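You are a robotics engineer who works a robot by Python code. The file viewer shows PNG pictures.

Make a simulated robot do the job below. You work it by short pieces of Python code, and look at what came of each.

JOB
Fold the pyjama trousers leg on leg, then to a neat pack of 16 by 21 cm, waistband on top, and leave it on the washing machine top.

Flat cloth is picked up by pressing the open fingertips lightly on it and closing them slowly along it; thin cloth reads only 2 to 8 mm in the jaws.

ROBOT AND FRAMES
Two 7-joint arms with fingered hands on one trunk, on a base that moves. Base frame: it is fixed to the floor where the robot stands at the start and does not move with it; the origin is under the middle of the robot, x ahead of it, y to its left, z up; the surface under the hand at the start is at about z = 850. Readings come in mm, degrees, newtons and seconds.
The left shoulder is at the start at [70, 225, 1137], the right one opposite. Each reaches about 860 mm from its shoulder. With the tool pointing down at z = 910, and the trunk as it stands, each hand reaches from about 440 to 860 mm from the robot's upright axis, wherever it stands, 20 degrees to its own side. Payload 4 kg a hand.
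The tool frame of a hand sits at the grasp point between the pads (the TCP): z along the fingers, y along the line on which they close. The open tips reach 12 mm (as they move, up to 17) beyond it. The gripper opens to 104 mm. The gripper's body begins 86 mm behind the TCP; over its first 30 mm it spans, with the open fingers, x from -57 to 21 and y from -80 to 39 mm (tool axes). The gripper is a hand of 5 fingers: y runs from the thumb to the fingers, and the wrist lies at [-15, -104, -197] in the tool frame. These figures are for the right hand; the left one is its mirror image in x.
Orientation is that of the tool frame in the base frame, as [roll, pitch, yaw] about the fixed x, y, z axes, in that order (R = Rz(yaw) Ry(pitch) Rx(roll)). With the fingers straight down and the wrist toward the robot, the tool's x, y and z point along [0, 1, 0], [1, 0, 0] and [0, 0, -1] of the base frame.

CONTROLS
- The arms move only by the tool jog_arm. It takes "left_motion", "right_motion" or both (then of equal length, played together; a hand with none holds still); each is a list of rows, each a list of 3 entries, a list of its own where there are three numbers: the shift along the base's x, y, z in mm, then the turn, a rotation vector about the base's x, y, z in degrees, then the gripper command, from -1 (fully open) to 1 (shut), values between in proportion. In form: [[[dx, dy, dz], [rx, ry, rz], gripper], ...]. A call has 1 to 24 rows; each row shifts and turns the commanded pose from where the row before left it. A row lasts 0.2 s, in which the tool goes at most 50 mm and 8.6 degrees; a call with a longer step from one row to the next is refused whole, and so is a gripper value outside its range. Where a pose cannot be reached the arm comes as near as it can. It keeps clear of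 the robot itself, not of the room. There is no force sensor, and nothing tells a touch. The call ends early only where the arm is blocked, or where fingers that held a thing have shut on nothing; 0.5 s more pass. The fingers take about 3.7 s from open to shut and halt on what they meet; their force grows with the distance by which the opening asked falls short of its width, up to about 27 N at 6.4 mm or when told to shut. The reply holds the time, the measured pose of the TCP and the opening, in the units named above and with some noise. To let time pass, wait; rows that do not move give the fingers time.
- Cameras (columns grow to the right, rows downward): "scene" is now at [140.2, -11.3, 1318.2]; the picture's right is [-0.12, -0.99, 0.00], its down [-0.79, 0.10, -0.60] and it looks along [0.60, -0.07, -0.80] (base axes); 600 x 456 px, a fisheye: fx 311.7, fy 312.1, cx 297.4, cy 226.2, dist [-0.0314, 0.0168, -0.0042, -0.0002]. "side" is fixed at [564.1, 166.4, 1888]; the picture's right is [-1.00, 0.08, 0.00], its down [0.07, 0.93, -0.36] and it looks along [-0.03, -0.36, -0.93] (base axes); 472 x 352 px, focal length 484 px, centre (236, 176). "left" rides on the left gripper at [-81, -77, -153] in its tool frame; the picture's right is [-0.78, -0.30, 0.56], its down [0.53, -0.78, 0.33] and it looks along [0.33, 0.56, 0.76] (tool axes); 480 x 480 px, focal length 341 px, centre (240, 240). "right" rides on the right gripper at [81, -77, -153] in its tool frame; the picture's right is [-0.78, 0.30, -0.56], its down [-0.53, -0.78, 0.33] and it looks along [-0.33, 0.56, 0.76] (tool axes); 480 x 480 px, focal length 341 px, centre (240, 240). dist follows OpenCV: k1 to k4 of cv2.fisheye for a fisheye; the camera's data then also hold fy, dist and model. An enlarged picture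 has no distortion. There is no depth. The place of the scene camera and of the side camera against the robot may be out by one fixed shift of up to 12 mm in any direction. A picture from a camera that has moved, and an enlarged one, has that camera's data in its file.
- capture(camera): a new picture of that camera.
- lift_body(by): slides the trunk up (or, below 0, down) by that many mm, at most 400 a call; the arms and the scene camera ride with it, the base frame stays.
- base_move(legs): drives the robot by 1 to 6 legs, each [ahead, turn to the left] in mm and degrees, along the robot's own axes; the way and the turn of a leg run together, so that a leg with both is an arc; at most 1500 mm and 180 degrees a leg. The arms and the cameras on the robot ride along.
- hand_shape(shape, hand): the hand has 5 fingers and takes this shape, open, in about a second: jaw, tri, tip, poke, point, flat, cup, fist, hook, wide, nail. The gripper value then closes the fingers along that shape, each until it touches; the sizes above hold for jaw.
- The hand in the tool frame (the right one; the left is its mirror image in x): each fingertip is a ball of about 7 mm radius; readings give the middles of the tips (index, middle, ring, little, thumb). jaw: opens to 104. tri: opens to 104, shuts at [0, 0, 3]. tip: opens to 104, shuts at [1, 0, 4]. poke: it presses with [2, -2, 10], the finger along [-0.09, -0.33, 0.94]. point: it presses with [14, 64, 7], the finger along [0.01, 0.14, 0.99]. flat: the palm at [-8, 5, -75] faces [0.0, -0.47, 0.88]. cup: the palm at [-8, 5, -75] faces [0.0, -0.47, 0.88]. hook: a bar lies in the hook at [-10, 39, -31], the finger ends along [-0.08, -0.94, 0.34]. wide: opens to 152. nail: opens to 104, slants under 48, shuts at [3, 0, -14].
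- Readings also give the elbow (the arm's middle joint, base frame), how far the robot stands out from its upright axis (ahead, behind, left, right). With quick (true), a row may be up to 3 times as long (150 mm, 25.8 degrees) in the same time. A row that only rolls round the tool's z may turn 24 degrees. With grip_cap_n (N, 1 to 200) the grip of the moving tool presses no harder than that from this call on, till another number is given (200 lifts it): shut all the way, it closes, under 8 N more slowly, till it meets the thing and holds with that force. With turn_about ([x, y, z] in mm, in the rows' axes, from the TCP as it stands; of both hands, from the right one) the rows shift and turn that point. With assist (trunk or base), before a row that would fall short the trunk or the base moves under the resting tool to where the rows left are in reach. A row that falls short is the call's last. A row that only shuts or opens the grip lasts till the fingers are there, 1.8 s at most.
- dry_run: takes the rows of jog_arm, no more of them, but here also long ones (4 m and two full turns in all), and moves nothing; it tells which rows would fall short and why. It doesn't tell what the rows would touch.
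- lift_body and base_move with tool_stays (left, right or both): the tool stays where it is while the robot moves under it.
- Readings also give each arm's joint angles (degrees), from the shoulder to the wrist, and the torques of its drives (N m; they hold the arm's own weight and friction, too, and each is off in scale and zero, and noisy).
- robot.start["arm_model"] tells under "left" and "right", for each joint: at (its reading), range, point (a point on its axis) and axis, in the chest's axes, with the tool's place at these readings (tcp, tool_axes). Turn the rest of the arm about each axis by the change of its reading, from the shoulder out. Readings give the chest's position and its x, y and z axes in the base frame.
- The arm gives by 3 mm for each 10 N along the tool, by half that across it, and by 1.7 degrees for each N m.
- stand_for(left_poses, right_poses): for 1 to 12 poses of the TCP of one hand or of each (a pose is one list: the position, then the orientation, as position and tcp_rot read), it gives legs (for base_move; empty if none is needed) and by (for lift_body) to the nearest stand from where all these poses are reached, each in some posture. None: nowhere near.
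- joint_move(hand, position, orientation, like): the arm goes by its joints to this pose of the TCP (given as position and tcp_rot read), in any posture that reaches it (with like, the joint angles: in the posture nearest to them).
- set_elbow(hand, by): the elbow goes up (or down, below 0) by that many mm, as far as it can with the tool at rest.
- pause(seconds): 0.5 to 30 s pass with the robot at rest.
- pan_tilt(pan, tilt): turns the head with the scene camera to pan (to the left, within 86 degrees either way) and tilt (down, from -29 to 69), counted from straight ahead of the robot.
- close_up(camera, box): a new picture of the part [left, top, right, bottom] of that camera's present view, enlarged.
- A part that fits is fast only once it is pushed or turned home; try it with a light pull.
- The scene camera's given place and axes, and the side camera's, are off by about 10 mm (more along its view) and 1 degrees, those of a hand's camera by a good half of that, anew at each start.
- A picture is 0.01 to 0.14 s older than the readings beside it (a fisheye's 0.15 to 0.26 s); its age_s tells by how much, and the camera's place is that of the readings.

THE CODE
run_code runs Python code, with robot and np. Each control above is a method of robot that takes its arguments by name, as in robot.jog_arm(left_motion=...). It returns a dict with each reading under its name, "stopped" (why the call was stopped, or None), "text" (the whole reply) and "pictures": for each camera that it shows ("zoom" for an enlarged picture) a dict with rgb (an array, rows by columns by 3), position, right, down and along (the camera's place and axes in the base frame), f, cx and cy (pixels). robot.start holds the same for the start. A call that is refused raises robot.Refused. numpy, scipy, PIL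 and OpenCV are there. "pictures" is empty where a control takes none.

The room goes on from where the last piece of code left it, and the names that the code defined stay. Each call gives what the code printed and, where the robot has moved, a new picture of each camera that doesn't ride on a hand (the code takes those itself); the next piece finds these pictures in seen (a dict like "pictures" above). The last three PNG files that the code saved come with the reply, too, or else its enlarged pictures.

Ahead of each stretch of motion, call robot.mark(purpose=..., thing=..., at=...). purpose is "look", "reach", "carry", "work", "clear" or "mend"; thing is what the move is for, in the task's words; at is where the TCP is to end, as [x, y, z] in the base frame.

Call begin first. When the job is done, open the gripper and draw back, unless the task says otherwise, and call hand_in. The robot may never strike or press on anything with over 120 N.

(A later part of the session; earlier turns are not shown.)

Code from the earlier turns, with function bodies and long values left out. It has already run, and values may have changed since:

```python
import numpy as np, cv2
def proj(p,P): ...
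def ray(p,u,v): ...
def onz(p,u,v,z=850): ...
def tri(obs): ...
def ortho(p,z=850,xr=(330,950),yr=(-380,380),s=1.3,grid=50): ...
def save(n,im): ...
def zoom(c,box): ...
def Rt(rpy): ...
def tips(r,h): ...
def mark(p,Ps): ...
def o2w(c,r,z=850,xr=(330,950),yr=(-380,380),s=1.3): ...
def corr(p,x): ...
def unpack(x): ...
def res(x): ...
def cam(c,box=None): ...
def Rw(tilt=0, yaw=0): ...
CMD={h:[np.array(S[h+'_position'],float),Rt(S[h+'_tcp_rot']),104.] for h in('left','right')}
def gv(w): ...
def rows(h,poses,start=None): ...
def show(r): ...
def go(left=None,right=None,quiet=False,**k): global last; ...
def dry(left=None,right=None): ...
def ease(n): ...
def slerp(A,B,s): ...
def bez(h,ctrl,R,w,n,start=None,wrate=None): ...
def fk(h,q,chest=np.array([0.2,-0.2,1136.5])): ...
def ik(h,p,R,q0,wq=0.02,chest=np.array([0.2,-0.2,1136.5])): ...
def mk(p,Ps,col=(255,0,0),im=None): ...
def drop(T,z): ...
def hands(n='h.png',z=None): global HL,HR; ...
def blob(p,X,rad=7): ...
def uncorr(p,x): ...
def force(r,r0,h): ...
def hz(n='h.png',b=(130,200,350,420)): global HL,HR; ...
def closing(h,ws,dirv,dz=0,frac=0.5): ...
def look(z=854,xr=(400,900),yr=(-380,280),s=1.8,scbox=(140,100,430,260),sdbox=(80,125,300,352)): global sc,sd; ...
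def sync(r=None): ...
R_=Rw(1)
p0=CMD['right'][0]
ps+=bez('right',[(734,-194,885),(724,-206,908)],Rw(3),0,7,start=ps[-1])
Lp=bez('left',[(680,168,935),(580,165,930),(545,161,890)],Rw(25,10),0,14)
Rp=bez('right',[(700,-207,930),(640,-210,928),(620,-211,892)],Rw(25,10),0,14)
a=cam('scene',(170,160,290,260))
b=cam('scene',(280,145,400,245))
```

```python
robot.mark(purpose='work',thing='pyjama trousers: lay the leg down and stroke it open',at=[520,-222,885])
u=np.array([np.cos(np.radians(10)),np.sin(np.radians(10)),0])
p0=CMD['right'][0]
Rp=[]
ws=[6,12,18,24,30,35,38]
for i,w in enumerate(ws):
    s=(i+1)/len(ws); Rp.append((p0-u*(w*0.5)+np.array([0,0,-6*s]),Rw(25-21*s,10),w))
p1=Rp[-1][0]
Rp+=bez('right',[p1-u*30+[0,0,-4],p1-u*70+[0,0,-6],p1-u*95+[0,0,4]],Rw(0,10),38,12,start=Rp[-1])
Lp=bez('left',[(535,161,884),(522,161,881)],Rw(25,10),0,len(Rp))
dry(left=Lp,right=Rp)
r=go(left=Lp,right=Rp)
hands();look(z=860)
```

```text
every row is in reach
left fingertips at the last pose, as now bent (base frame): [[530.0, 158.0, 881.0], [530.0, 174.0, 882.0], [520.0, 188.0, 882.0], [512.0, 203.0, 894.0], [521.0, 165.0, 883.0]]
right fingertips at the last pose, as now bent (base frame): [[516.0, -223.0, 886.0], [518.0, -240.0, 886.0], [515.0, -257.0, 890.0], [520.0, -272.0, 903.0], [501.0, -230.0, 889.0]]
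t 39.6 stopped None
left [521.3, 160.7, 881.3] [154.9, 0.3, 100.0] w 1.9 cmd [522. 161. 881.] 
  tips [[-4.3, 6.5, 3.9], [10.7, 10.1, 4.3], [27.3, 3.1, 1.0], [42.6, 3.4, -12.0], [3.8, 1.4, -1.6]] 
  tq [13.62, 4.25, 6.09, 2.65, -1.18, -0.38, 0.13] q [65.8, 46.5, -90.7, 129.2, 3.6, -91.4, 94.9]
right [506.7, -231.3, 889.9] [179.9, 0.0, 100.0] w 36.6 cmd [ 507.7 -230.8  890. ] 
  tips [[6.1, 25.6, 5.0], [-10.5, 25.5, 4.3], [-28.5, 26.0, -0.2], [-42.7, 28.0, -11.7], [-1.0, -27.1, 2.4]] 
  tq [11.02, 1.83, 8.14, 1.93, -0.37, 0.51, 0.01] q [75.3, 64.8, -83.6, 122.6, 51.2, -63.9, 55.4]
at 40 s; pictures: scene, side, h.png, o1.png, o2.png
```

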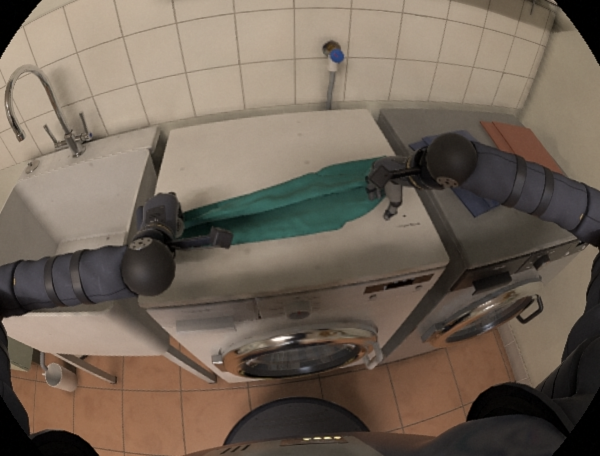

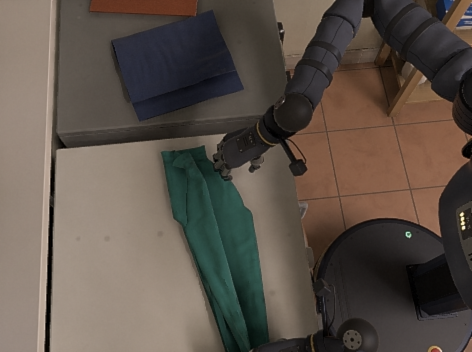

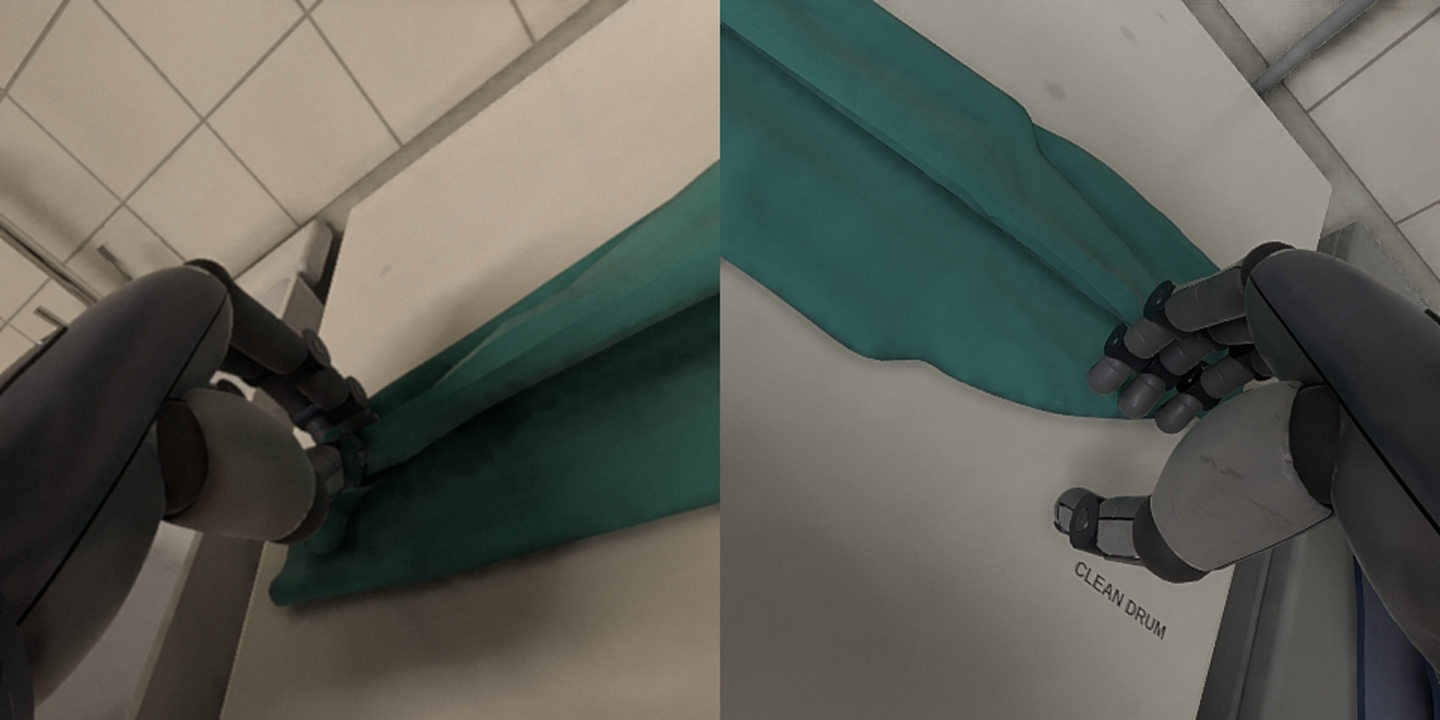

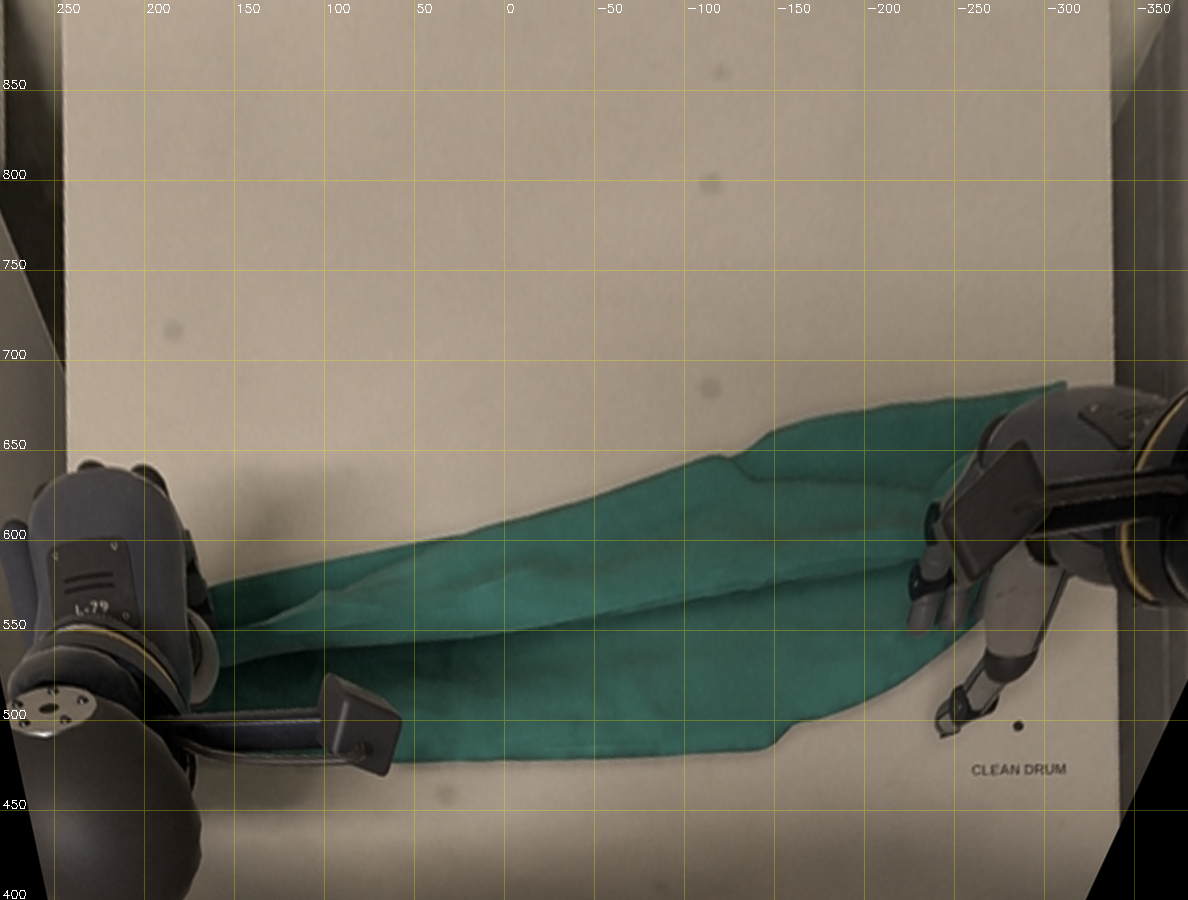

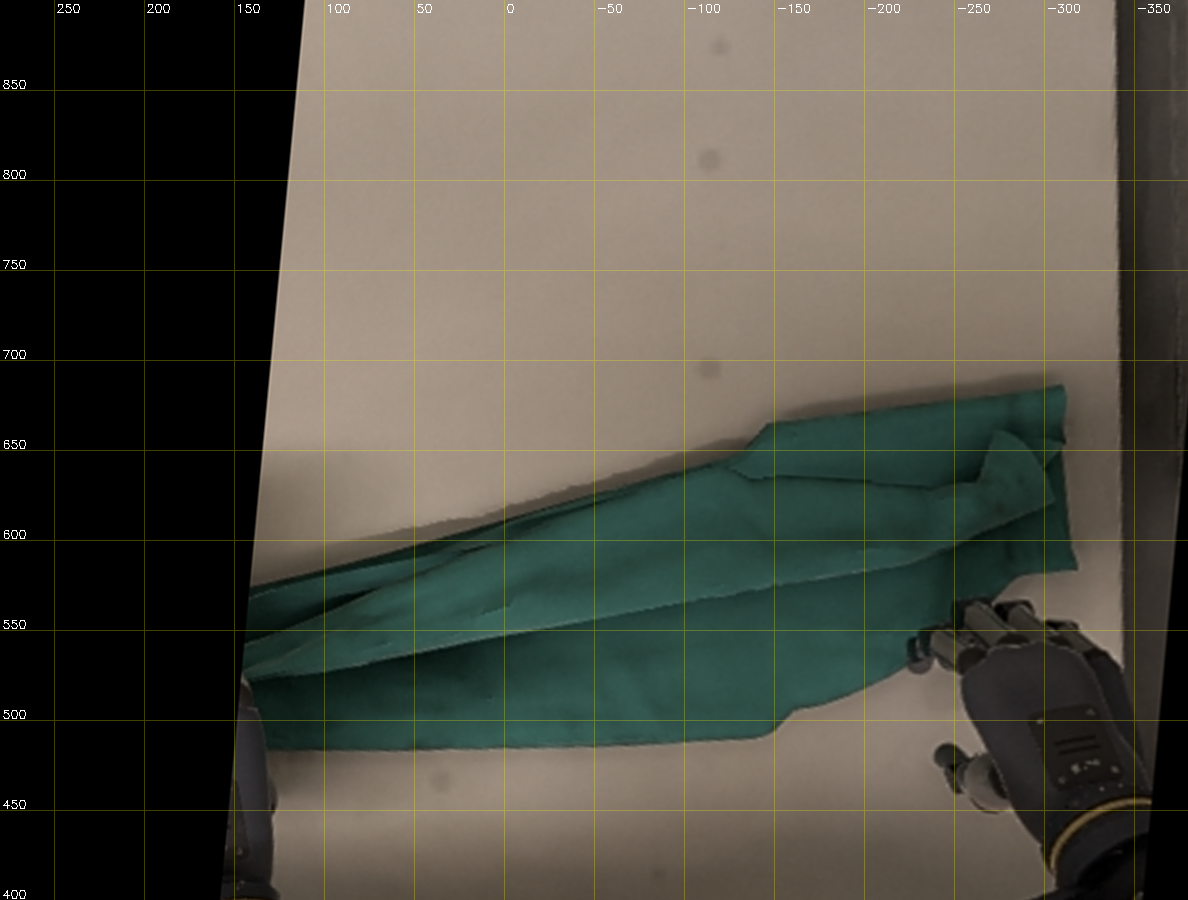

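```python
a=cam('side',(155,140,235,205));b=cam('side',(160,185,260,265))
save('a.png',cv2.resize(np.hstack([a['rgb'],b['rgb']]),None,fx=1.6,fy=1.6))
HR=cam('right',(60,20,340,260));save('h.png',cv2.resize(HR['rgb'],None,fx=2,fy=2))
c=cam('scene',(240,150,380,245));d=cam('scene',(165,180,265,255));save('b.png',np.hstack([d['rgb'],c['rgb']]))
```

```text
at 40 s; pictures: a.png, h.png, b.png
```

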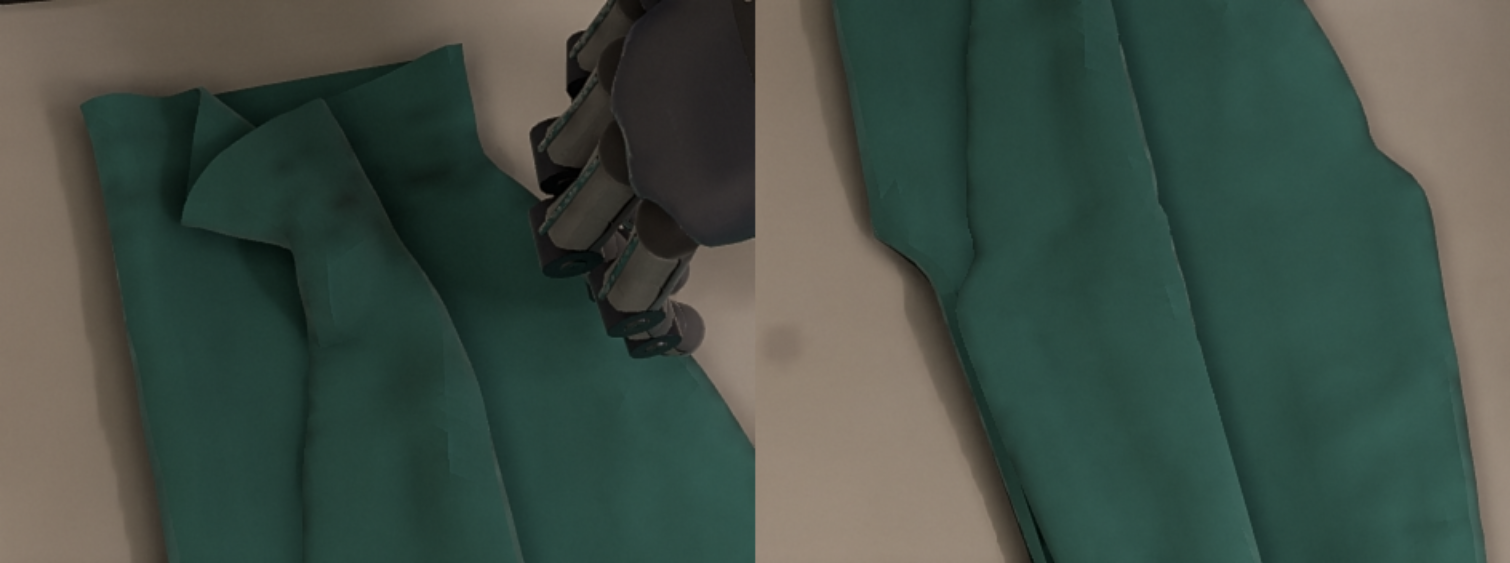

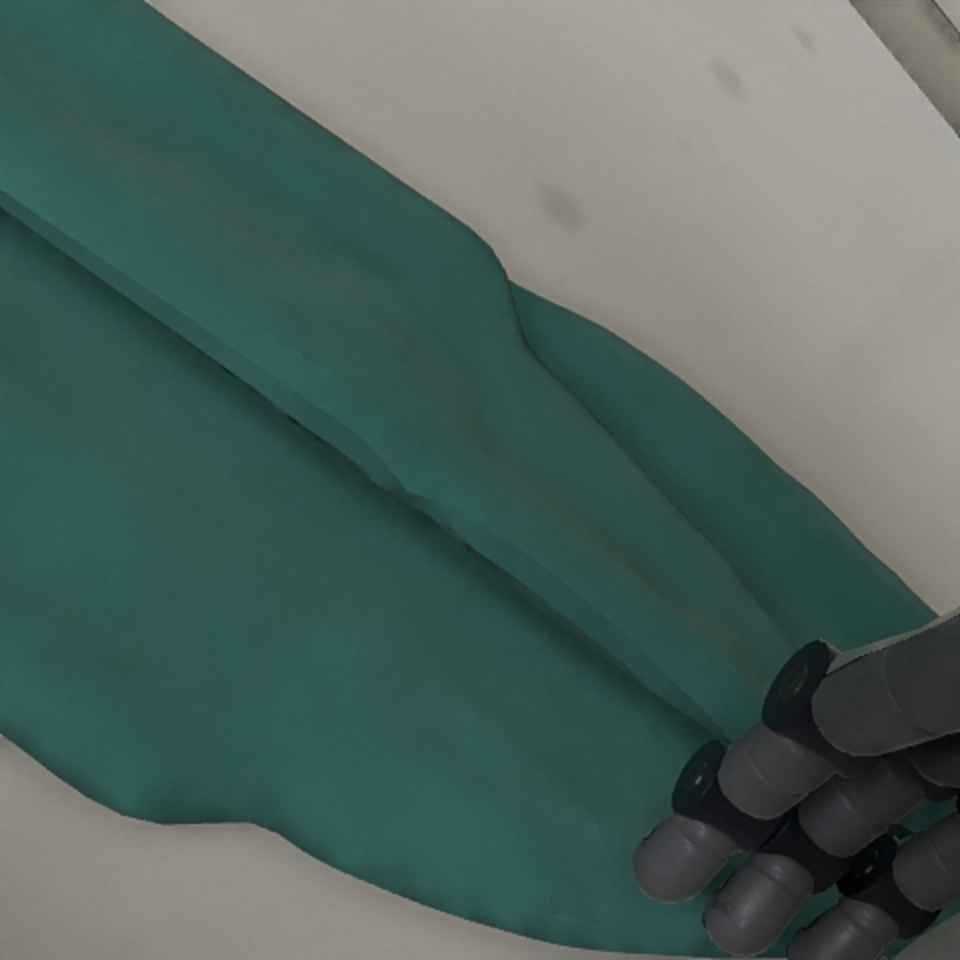

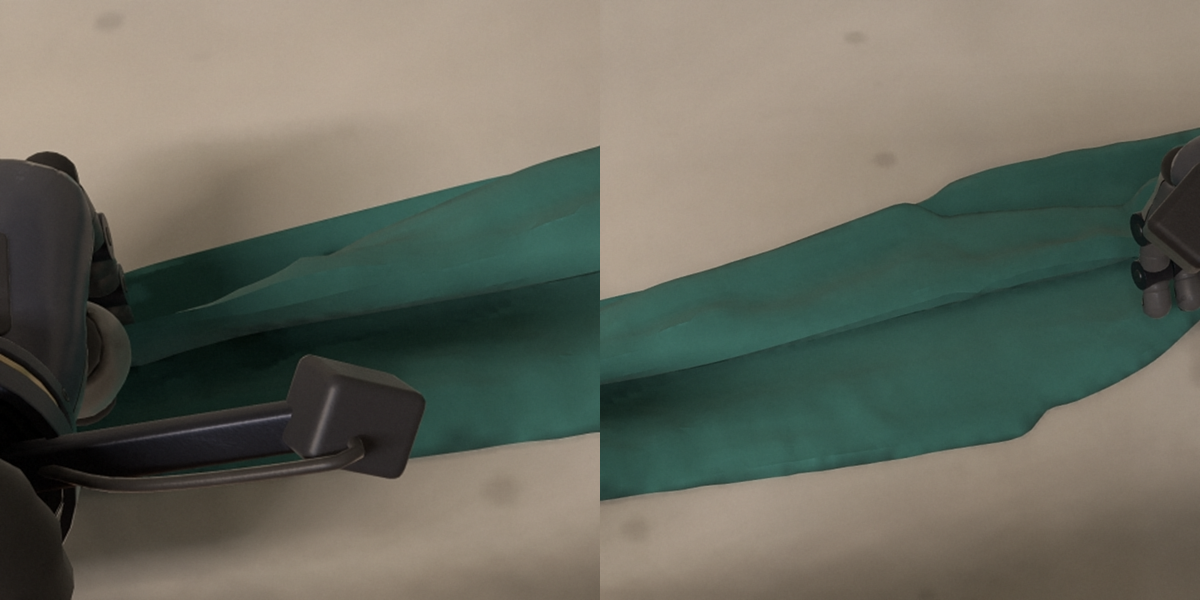

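```python
robot.mark(purpose='mend',thing='pyjama trousers: open the doubled strip of the top leg',at=[607,-155,878])
Rp=bez('right',[(540,-200,915),(606,-156,912),(607,-155.5,886)],Rw(-10,10),70,9)
dry(right=Rp)
r=go(right=Rp,grip_cap_n=14);rh=r
print(tips(r,'right'))
hands(z=859)
```

```text
every row is in reach
right fingertips at the last pose, as now bent (base frame): [[629.0, -145.0, 878.0], [632.0, -162.0, 878.0], [636.0, -178.0, 881.0], [642.0, -192.0, 893.0], [579.0, -160.0, 888.0]]
t 41.8 stopped None
left [521.4, 160.7, 881.4] [154.9, 0.3, 100.0] w 1.9 cmd [522. 161. 881.] 
  tips [[-4.3, 6.5, 3.9], [10.7, 10.1, 4.3], [27.3, 3.1, 1.0], [42.6, 3.4, -12.0], [3.8, 1.4, -1.6]] 
  tq [13.24, 3.98, 6.28, 2.82, -1.22, -0.35, 0.13] q [65.9, 46.5, -90.6, 129.3, 3.7, -91.4, 94.9]
right [605.7, -154.9, 885.6] [-170.3, 0.1, 100.1] w 70.1 cmd [ 607.  -155.5  886. ] 
  tips [[5.7, 41.6, 3.8], [-11.5, 42.2, 3.9], [-27.7, 42.0, -0.1], [-42.2, 42.1, -12.3], [-0.3, -42.8, 2.9]] 
  tq [16.77, 0.48, 8.71, 1.81, -0.39, 0.46, 0.08] q [80.6, 38.8, -84.1, 92.0, 63.3, -70.6, 46.0]
[[ 644.4 -142.2  874.8]
 [ 648.  -159.1  874.7]
 [ 651.3 -174.9  878.7]
 [ 656.  -188.8  890.7]
 [ 563.7 -162.7  890. ]]
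at 42 s; pictures: scene, side, h.png
```

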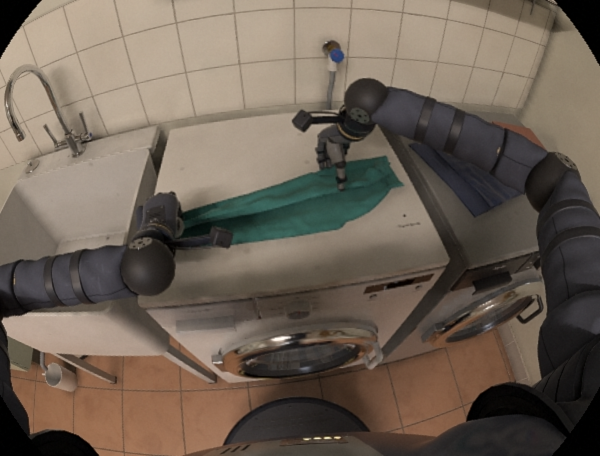

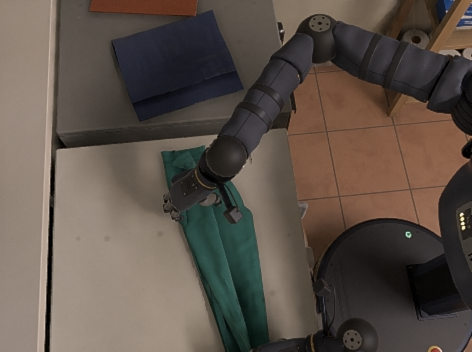

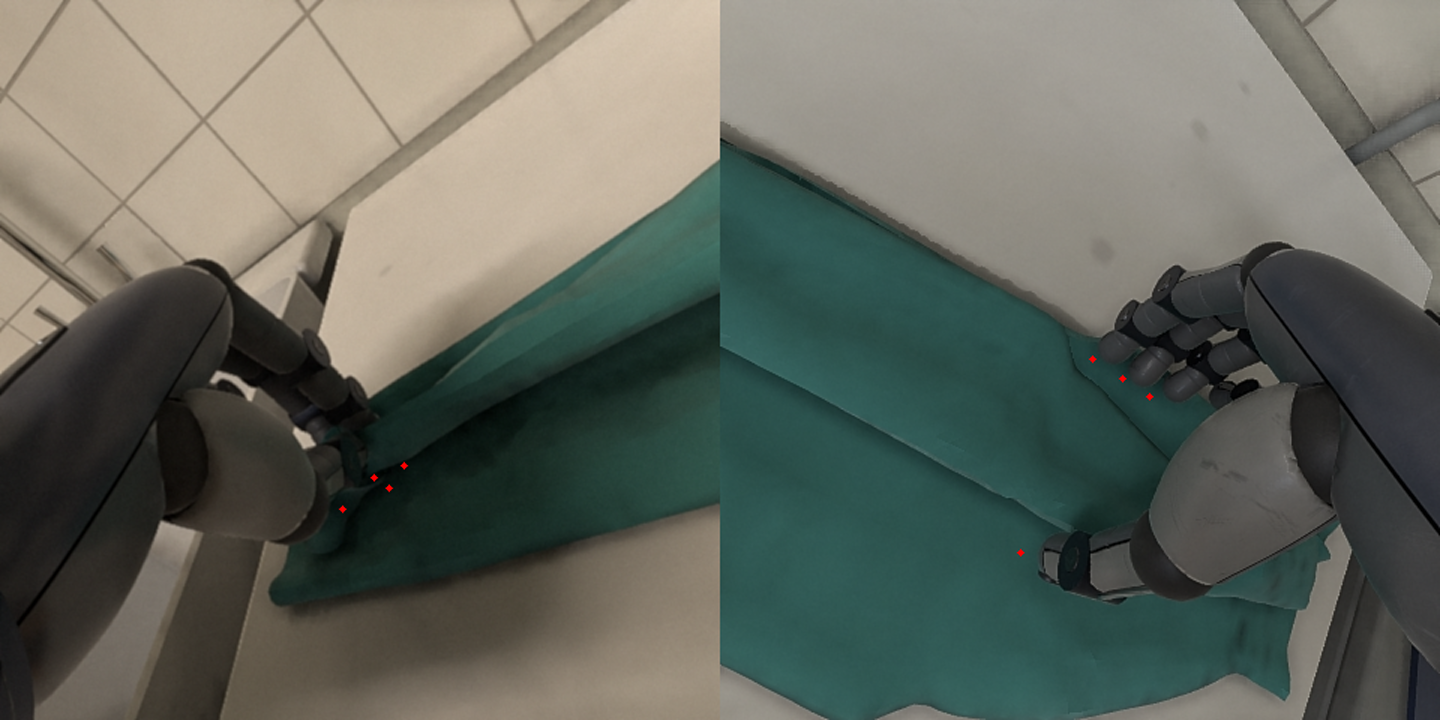

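```python
print(tri([(HR,235.3,244),(b,217/1.6,258/1.6),(c,335,214)]))
print(tri([(HR,235.3,244),(b,217/1.6,258/1.6)]))
st=np.array([695,-114,849.5])
o=[blob(HR,st,8),blob(b,np.array([695,-114,849.5]),8),blob(c,st,10)];print([x and x[1:] for x in o]);print(tri([x for x in o if x]))
z=cam('right',(170,190,310,330));save('a.png',cv2.resize(z['rgb'],None,fx=2,fy=2))
```

```text
(array([ 634. , -134.7,  862.1]), [np.float64(1.074370892557386), np.float64(0.3045967192925409), np.float64(1.1212134631568555)])
(array([ 634.4, -135.8,  860.6]), [np.float64(0.4355158741913927), np.float64(0.4355158741913483)])
[(np.float64(254.4162895799823), np.float64(167.56347446601177)), (np.float64(16.88581148210045), np.float64(215.27963841559225)), (np.float64(283.8817415206357), np.float64(159.17195130230957))]
(array([ 696.4, -116.7,  849.3]), [np.float64(0.76232708337375), np.float64(0.6959988186566172), np.float64(0.07425322456269728)])
at 42 s; pictures: a.png
```

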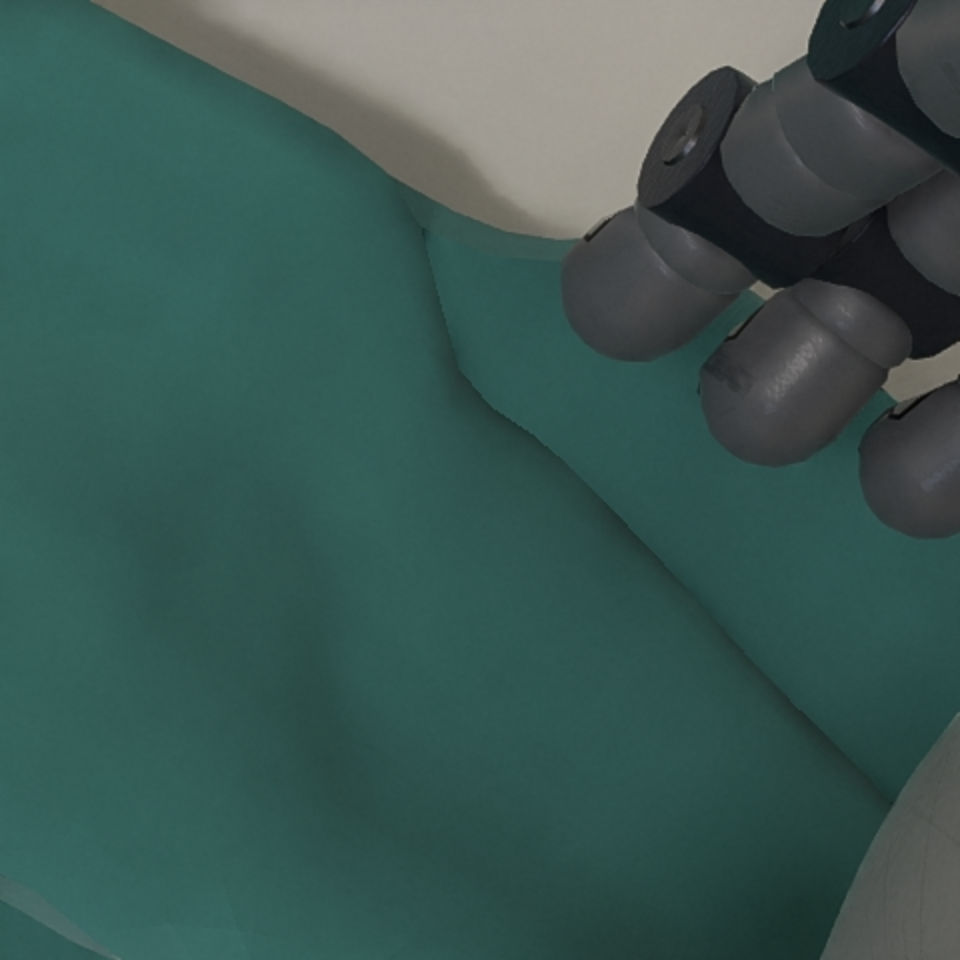

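```python
p0=CMD['right'][0];R_=CMD['right'][1]
pa=p0+[0,0,-10]
Rp=bez('right',[pa],R_,70,3)
Rp+=bez('right',[pa-u*70],R_,70,9,start=Rp[-1])
r=go(right=Rp);print(force(r,rh,'right'));print(tips(r,'right'))
hands();look(z=860)
```

```text
t 44.5 stopped None
left [521.4, 160.8, 881.3] [154.9, 0.3, 100.0] w 1.9 cmd [522. 161. 881.] 
  tips [[-4.3, 6.5, 3.9], [10.7, 10.1, 4.3], [27.3, 3.1, 1.0], [42.6, 3.4, -12.0], [3.8, 1.4, -1.6]] 
  tq [13.59, 3.42, 6.51, 2.71, -1.2, -0.43, 0.1] q [65.8, 46.5, -90.7, 129.2, 3.5, -91.4, 94.9]
right [537.3, -167.8, 875.6] [-170.1, 0.0, 100.0] w 70.1 cmd [ 538.1 -167.7  876. ] 
  tips [[5.7, 41.6, 3.8], [-11.5, 42.2, 3.9], [-27.7, 42.0, -0.1], [-42.2, 42.1, -12.3], [-0.3, -42.8, 2.9]] 
  tq [14.51, 0.63, 8.35, 1.83, -0.23, 0.28, 0.04] q [78.5, 47.5, -85.1, 108.5, 59.7, -72.3, 54.3]
[ 0.4 -0.1  3. ]
[[ 576.  -155.2  864.7]
 [ 579.6 -172.   864.5]
 [ 582.9 -187.9  868.5]
 [ 587.6 -201.8  880.5]
 [ 495.3 -175.5  880.1]]
at 45 s; pictures: scene, side, h.png, o1.png, o2.png
```

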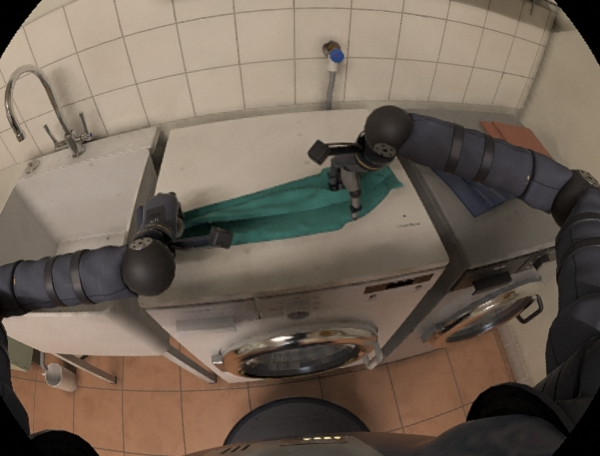

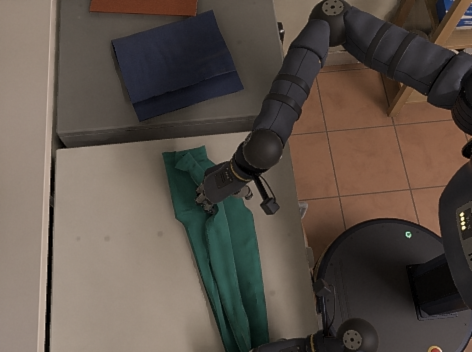

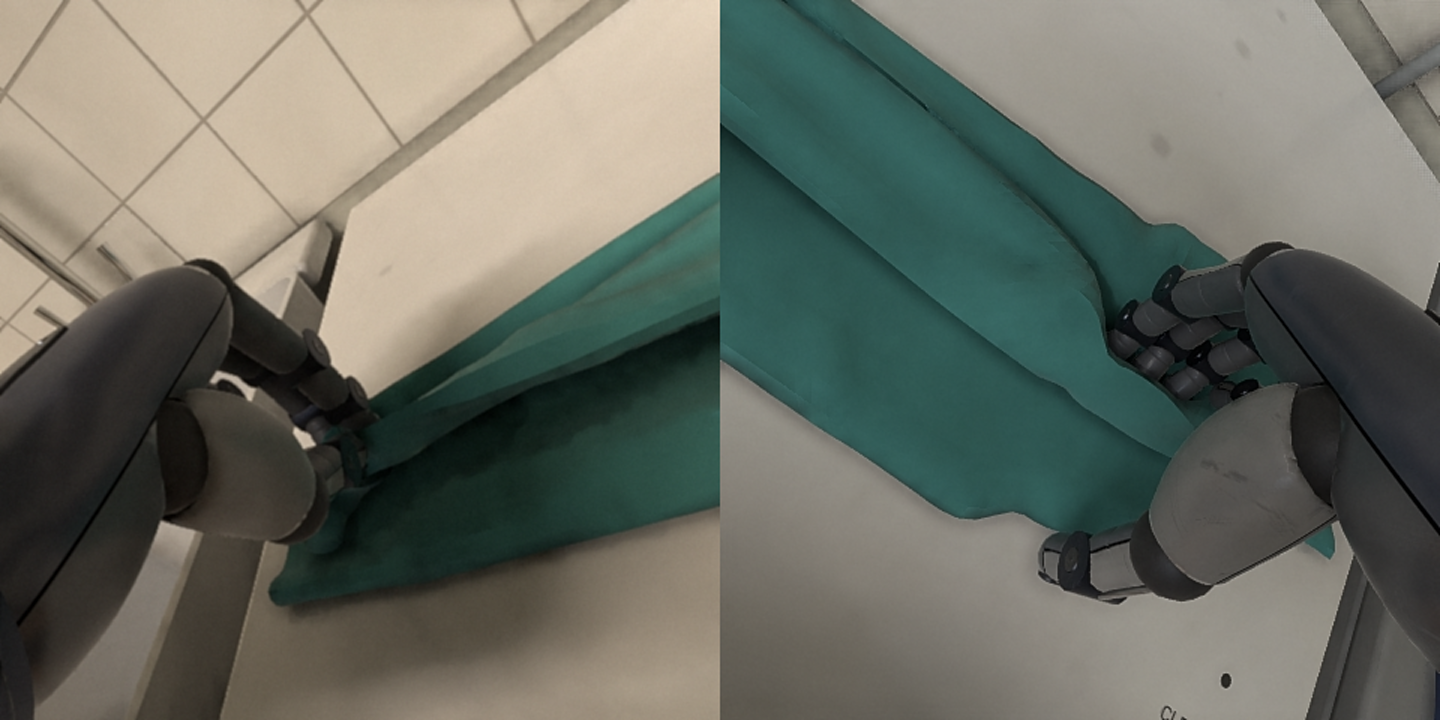

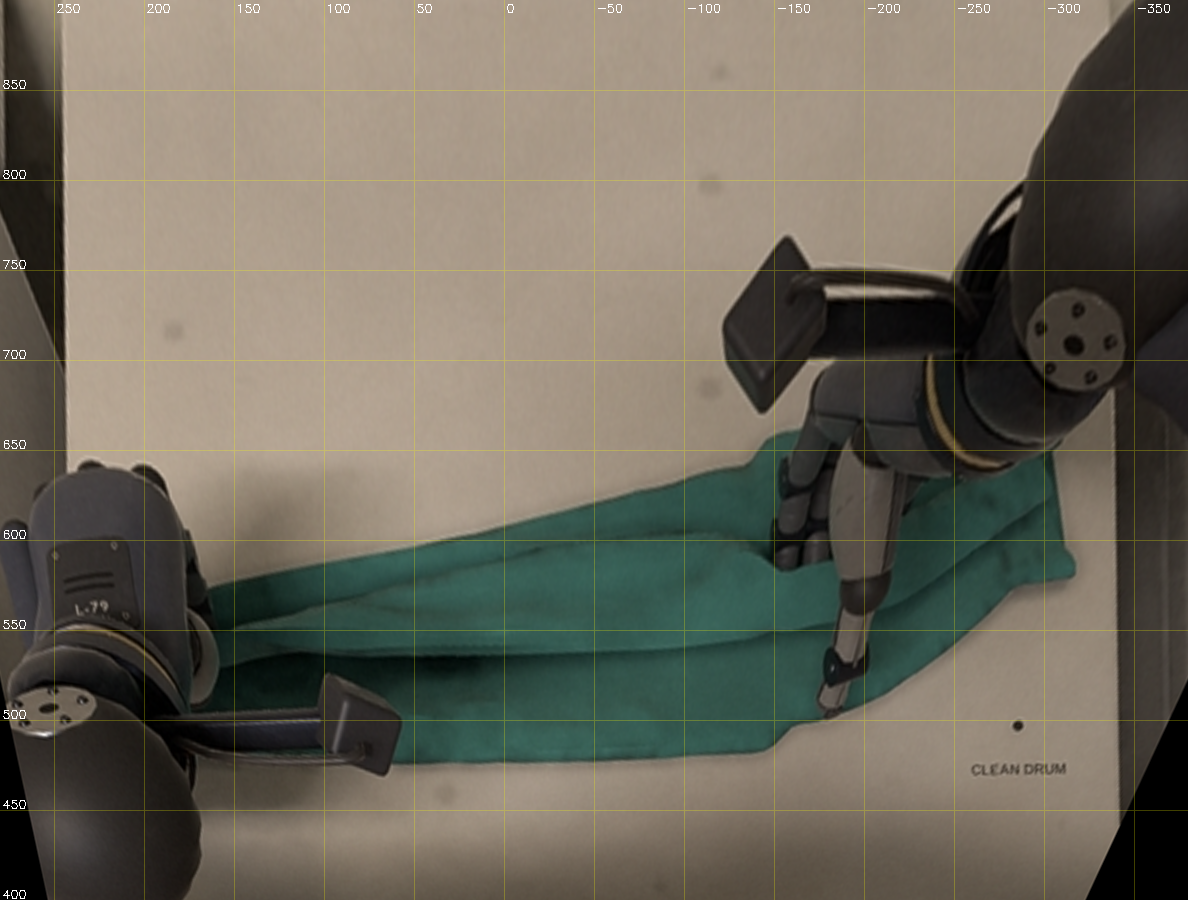

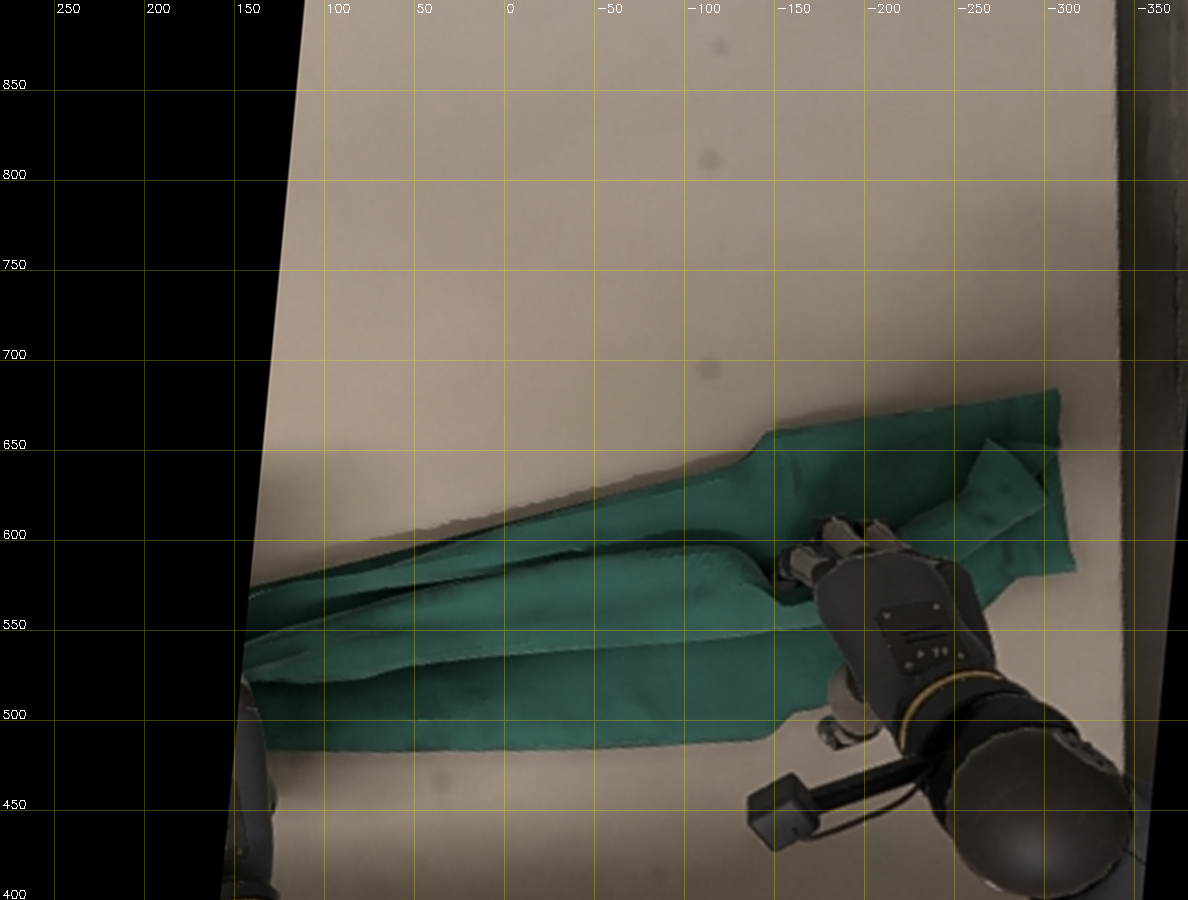

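```python
p0=CMD['right'][0]
Rp=bez('right',[p0+[-45,4,0],p0+[-98,6,-0.5]],R_,70,11)
dry(right=Rp)
r=go(right=Rp);print(tips(r,'right'))
hands();look(z=858)
```

```text
every row is in reach
right fingertips at the last pose, as now bent (base frame): [[478.0, -149.0, 864.0], [481.0, -165.0, 864.0], [484.0, -182.0, 868.0], [489.0, -195.0, 880.0], [397.0, -169.0, 880.0]]
t 47.0 stopped None
left [521.5, 160.9, 881.3] [154.9, 0.3, 100.0] w 1.9 cmd [522. 161. 881.] 
  tips [[-4.3, 6.5, 3.9], [10.7, 10.1, 4.3], [27.3, 3.1, 1.0], [42.6, 3.4, -12.0], [3.8, 1.4, -1.6]] 
  tq [13.34, 3.37, 6.55, 2.87, -1.26, -0.39, 0.08] q [65.8, 46.5, -90.7, 129.2, 3.5, -91.4, 94.9]
right [439.3, -161.4, 875.5] [-170.1, 0.0, 100.0] w 70.1 cmd [ 440.1 -161.7  875.5] 
  tips [[5.9, 42.5, 4.5], [-11.5, 42.2, 3.9], [-27.7, 42.0, -0.1], [-42.2, 42.1, -12.3], [-0.3, -42.8, 2.9]] 
  tq [11.52, 1.21, 7.24, 1.91, -0.31, 0.15, 0.05] q [76.8, 54.4, -86.5, 129.3, 54.6, -78.0, 67.5]
[[ 478.7 -148.5  863.8]
 [ 481.6 -165.6  864.4]
 [ 484.9 -181.5  868.4]
 [ 489.6 -195.4  880.4]
 [ 397.3 -169.1  880. ]]
at 47 s; pictures: scene, side, h.png, o1.png, o2.png
```

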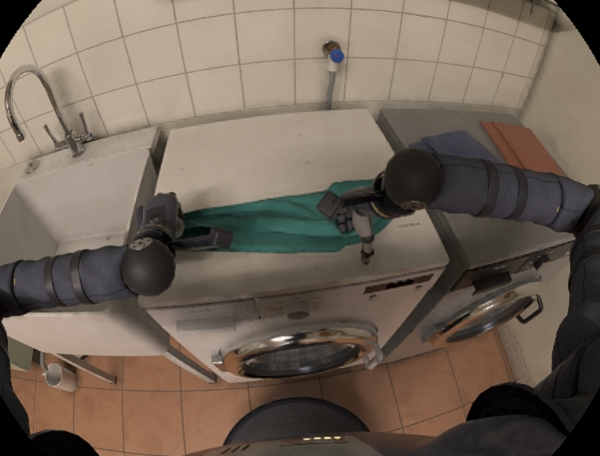

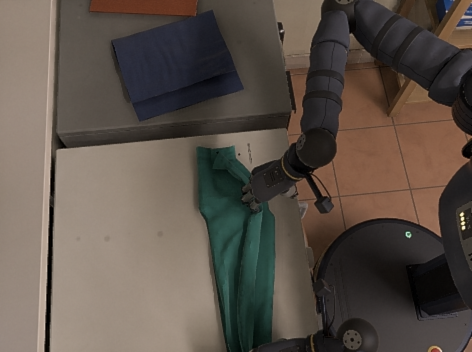

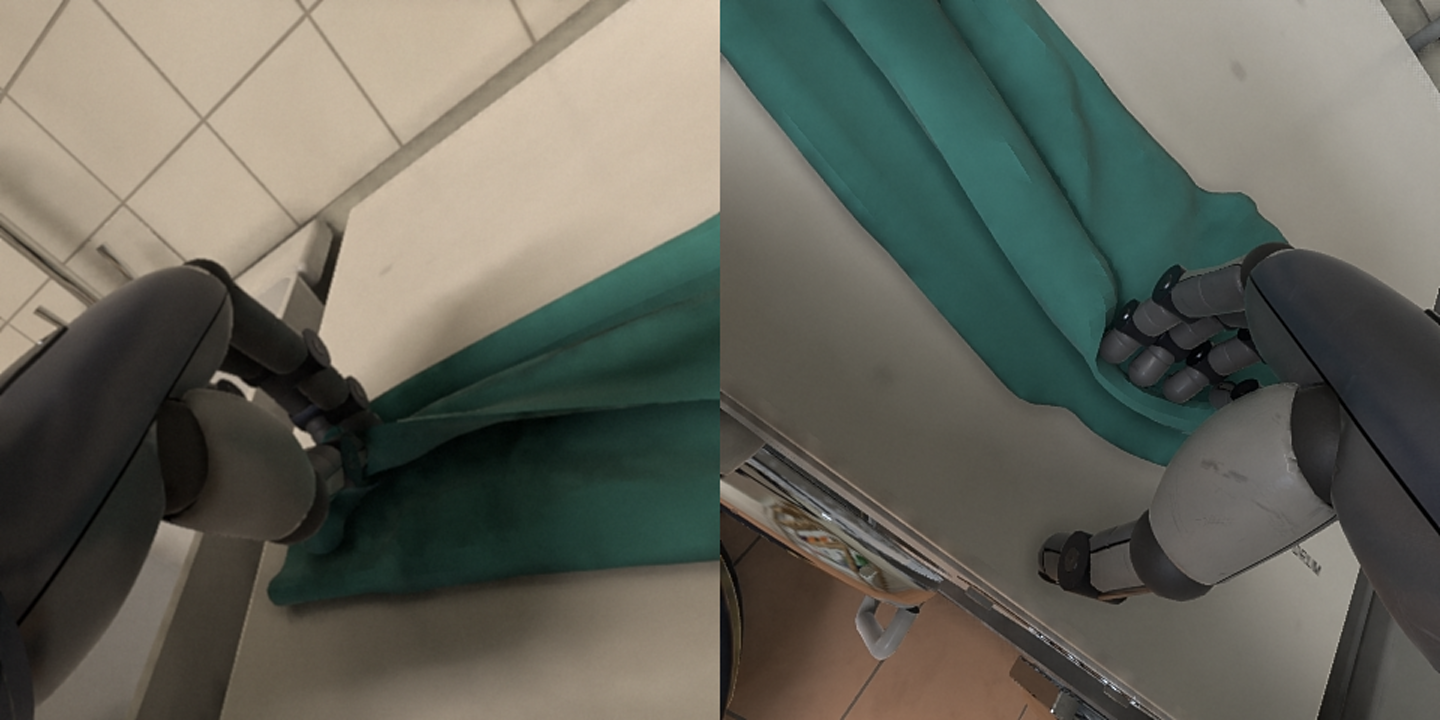

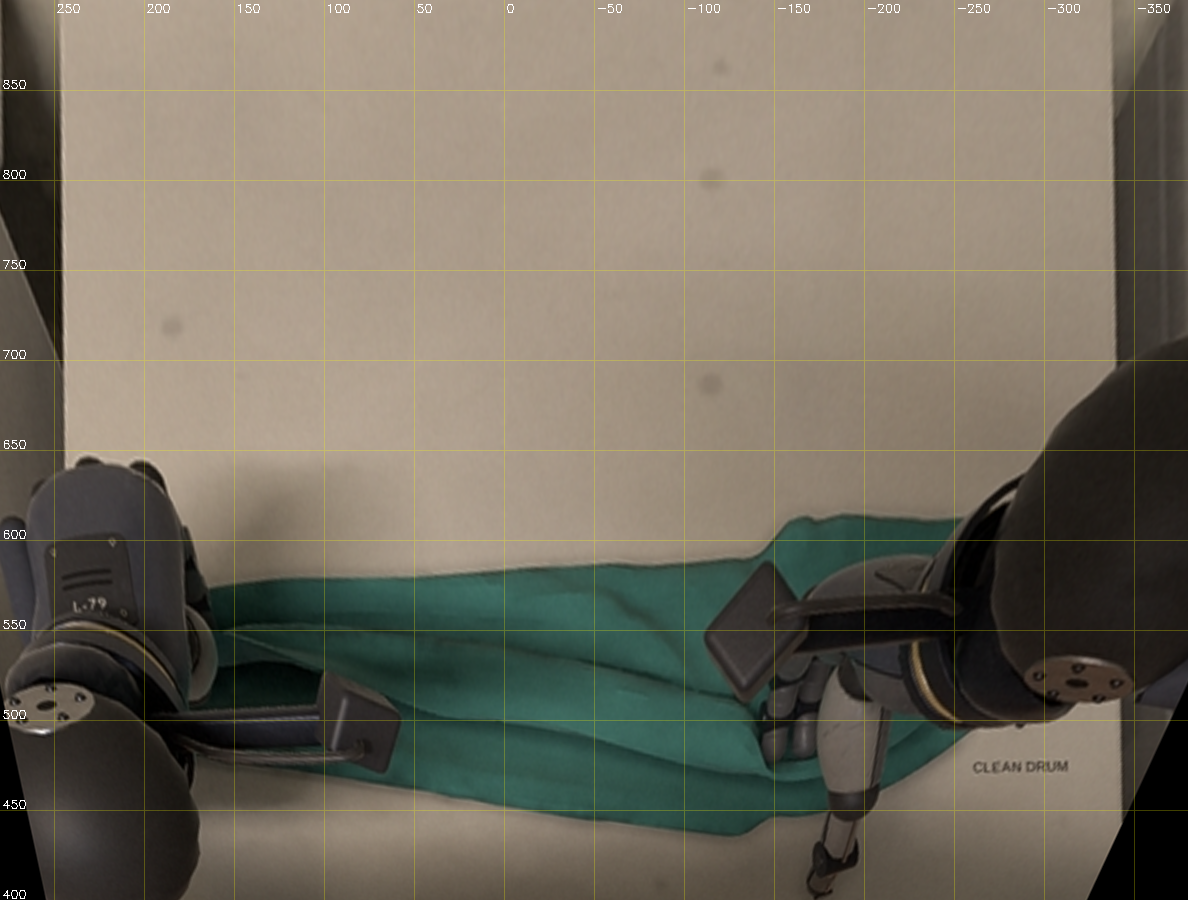

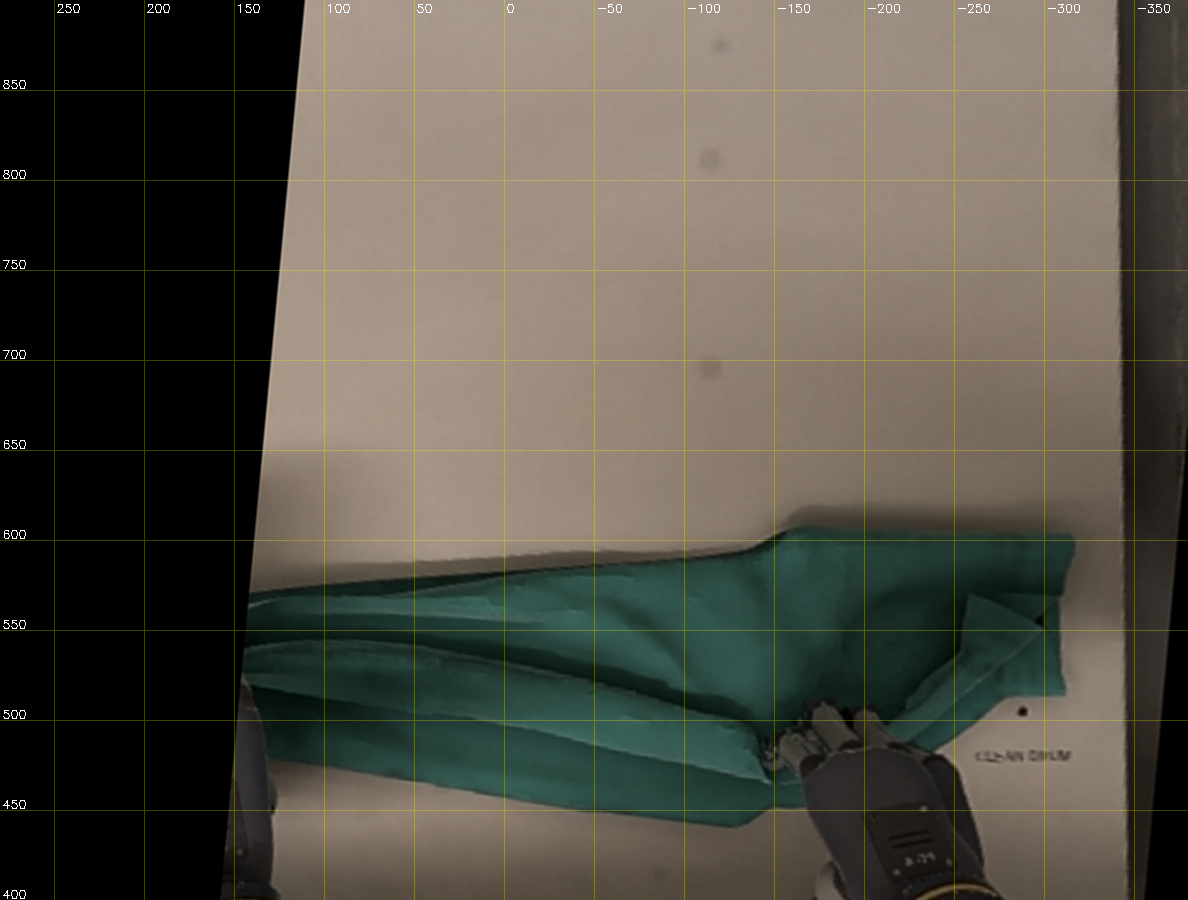

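```python
a=cam('side',(185,138,265,205));b=cam('side',(190,195,290,290))
save('a.png',cv2.resize(np.hstack([a['rgb'],b['rgb']]),None,fx=1.6,fy=1.6))
z=cam('right',(170,150,340,320));zl=cam('left',(170,200,480,420));save('h.png',cv2.resize(np.hstack([zl['rgb'],z['rgb']]),None,fx=1.5,fy=1.5))
c=cam('scene',(270,170,380,265));d=cam('scene',(170,180,280,265));save('b.png',np.hstack([d['rgb'],c['rgb']]))
print(force(last,rh,'right'))
```

```text
[1.2 0.3 8.6]
at 47 s; pictures: a.png, h.png, b.png
```

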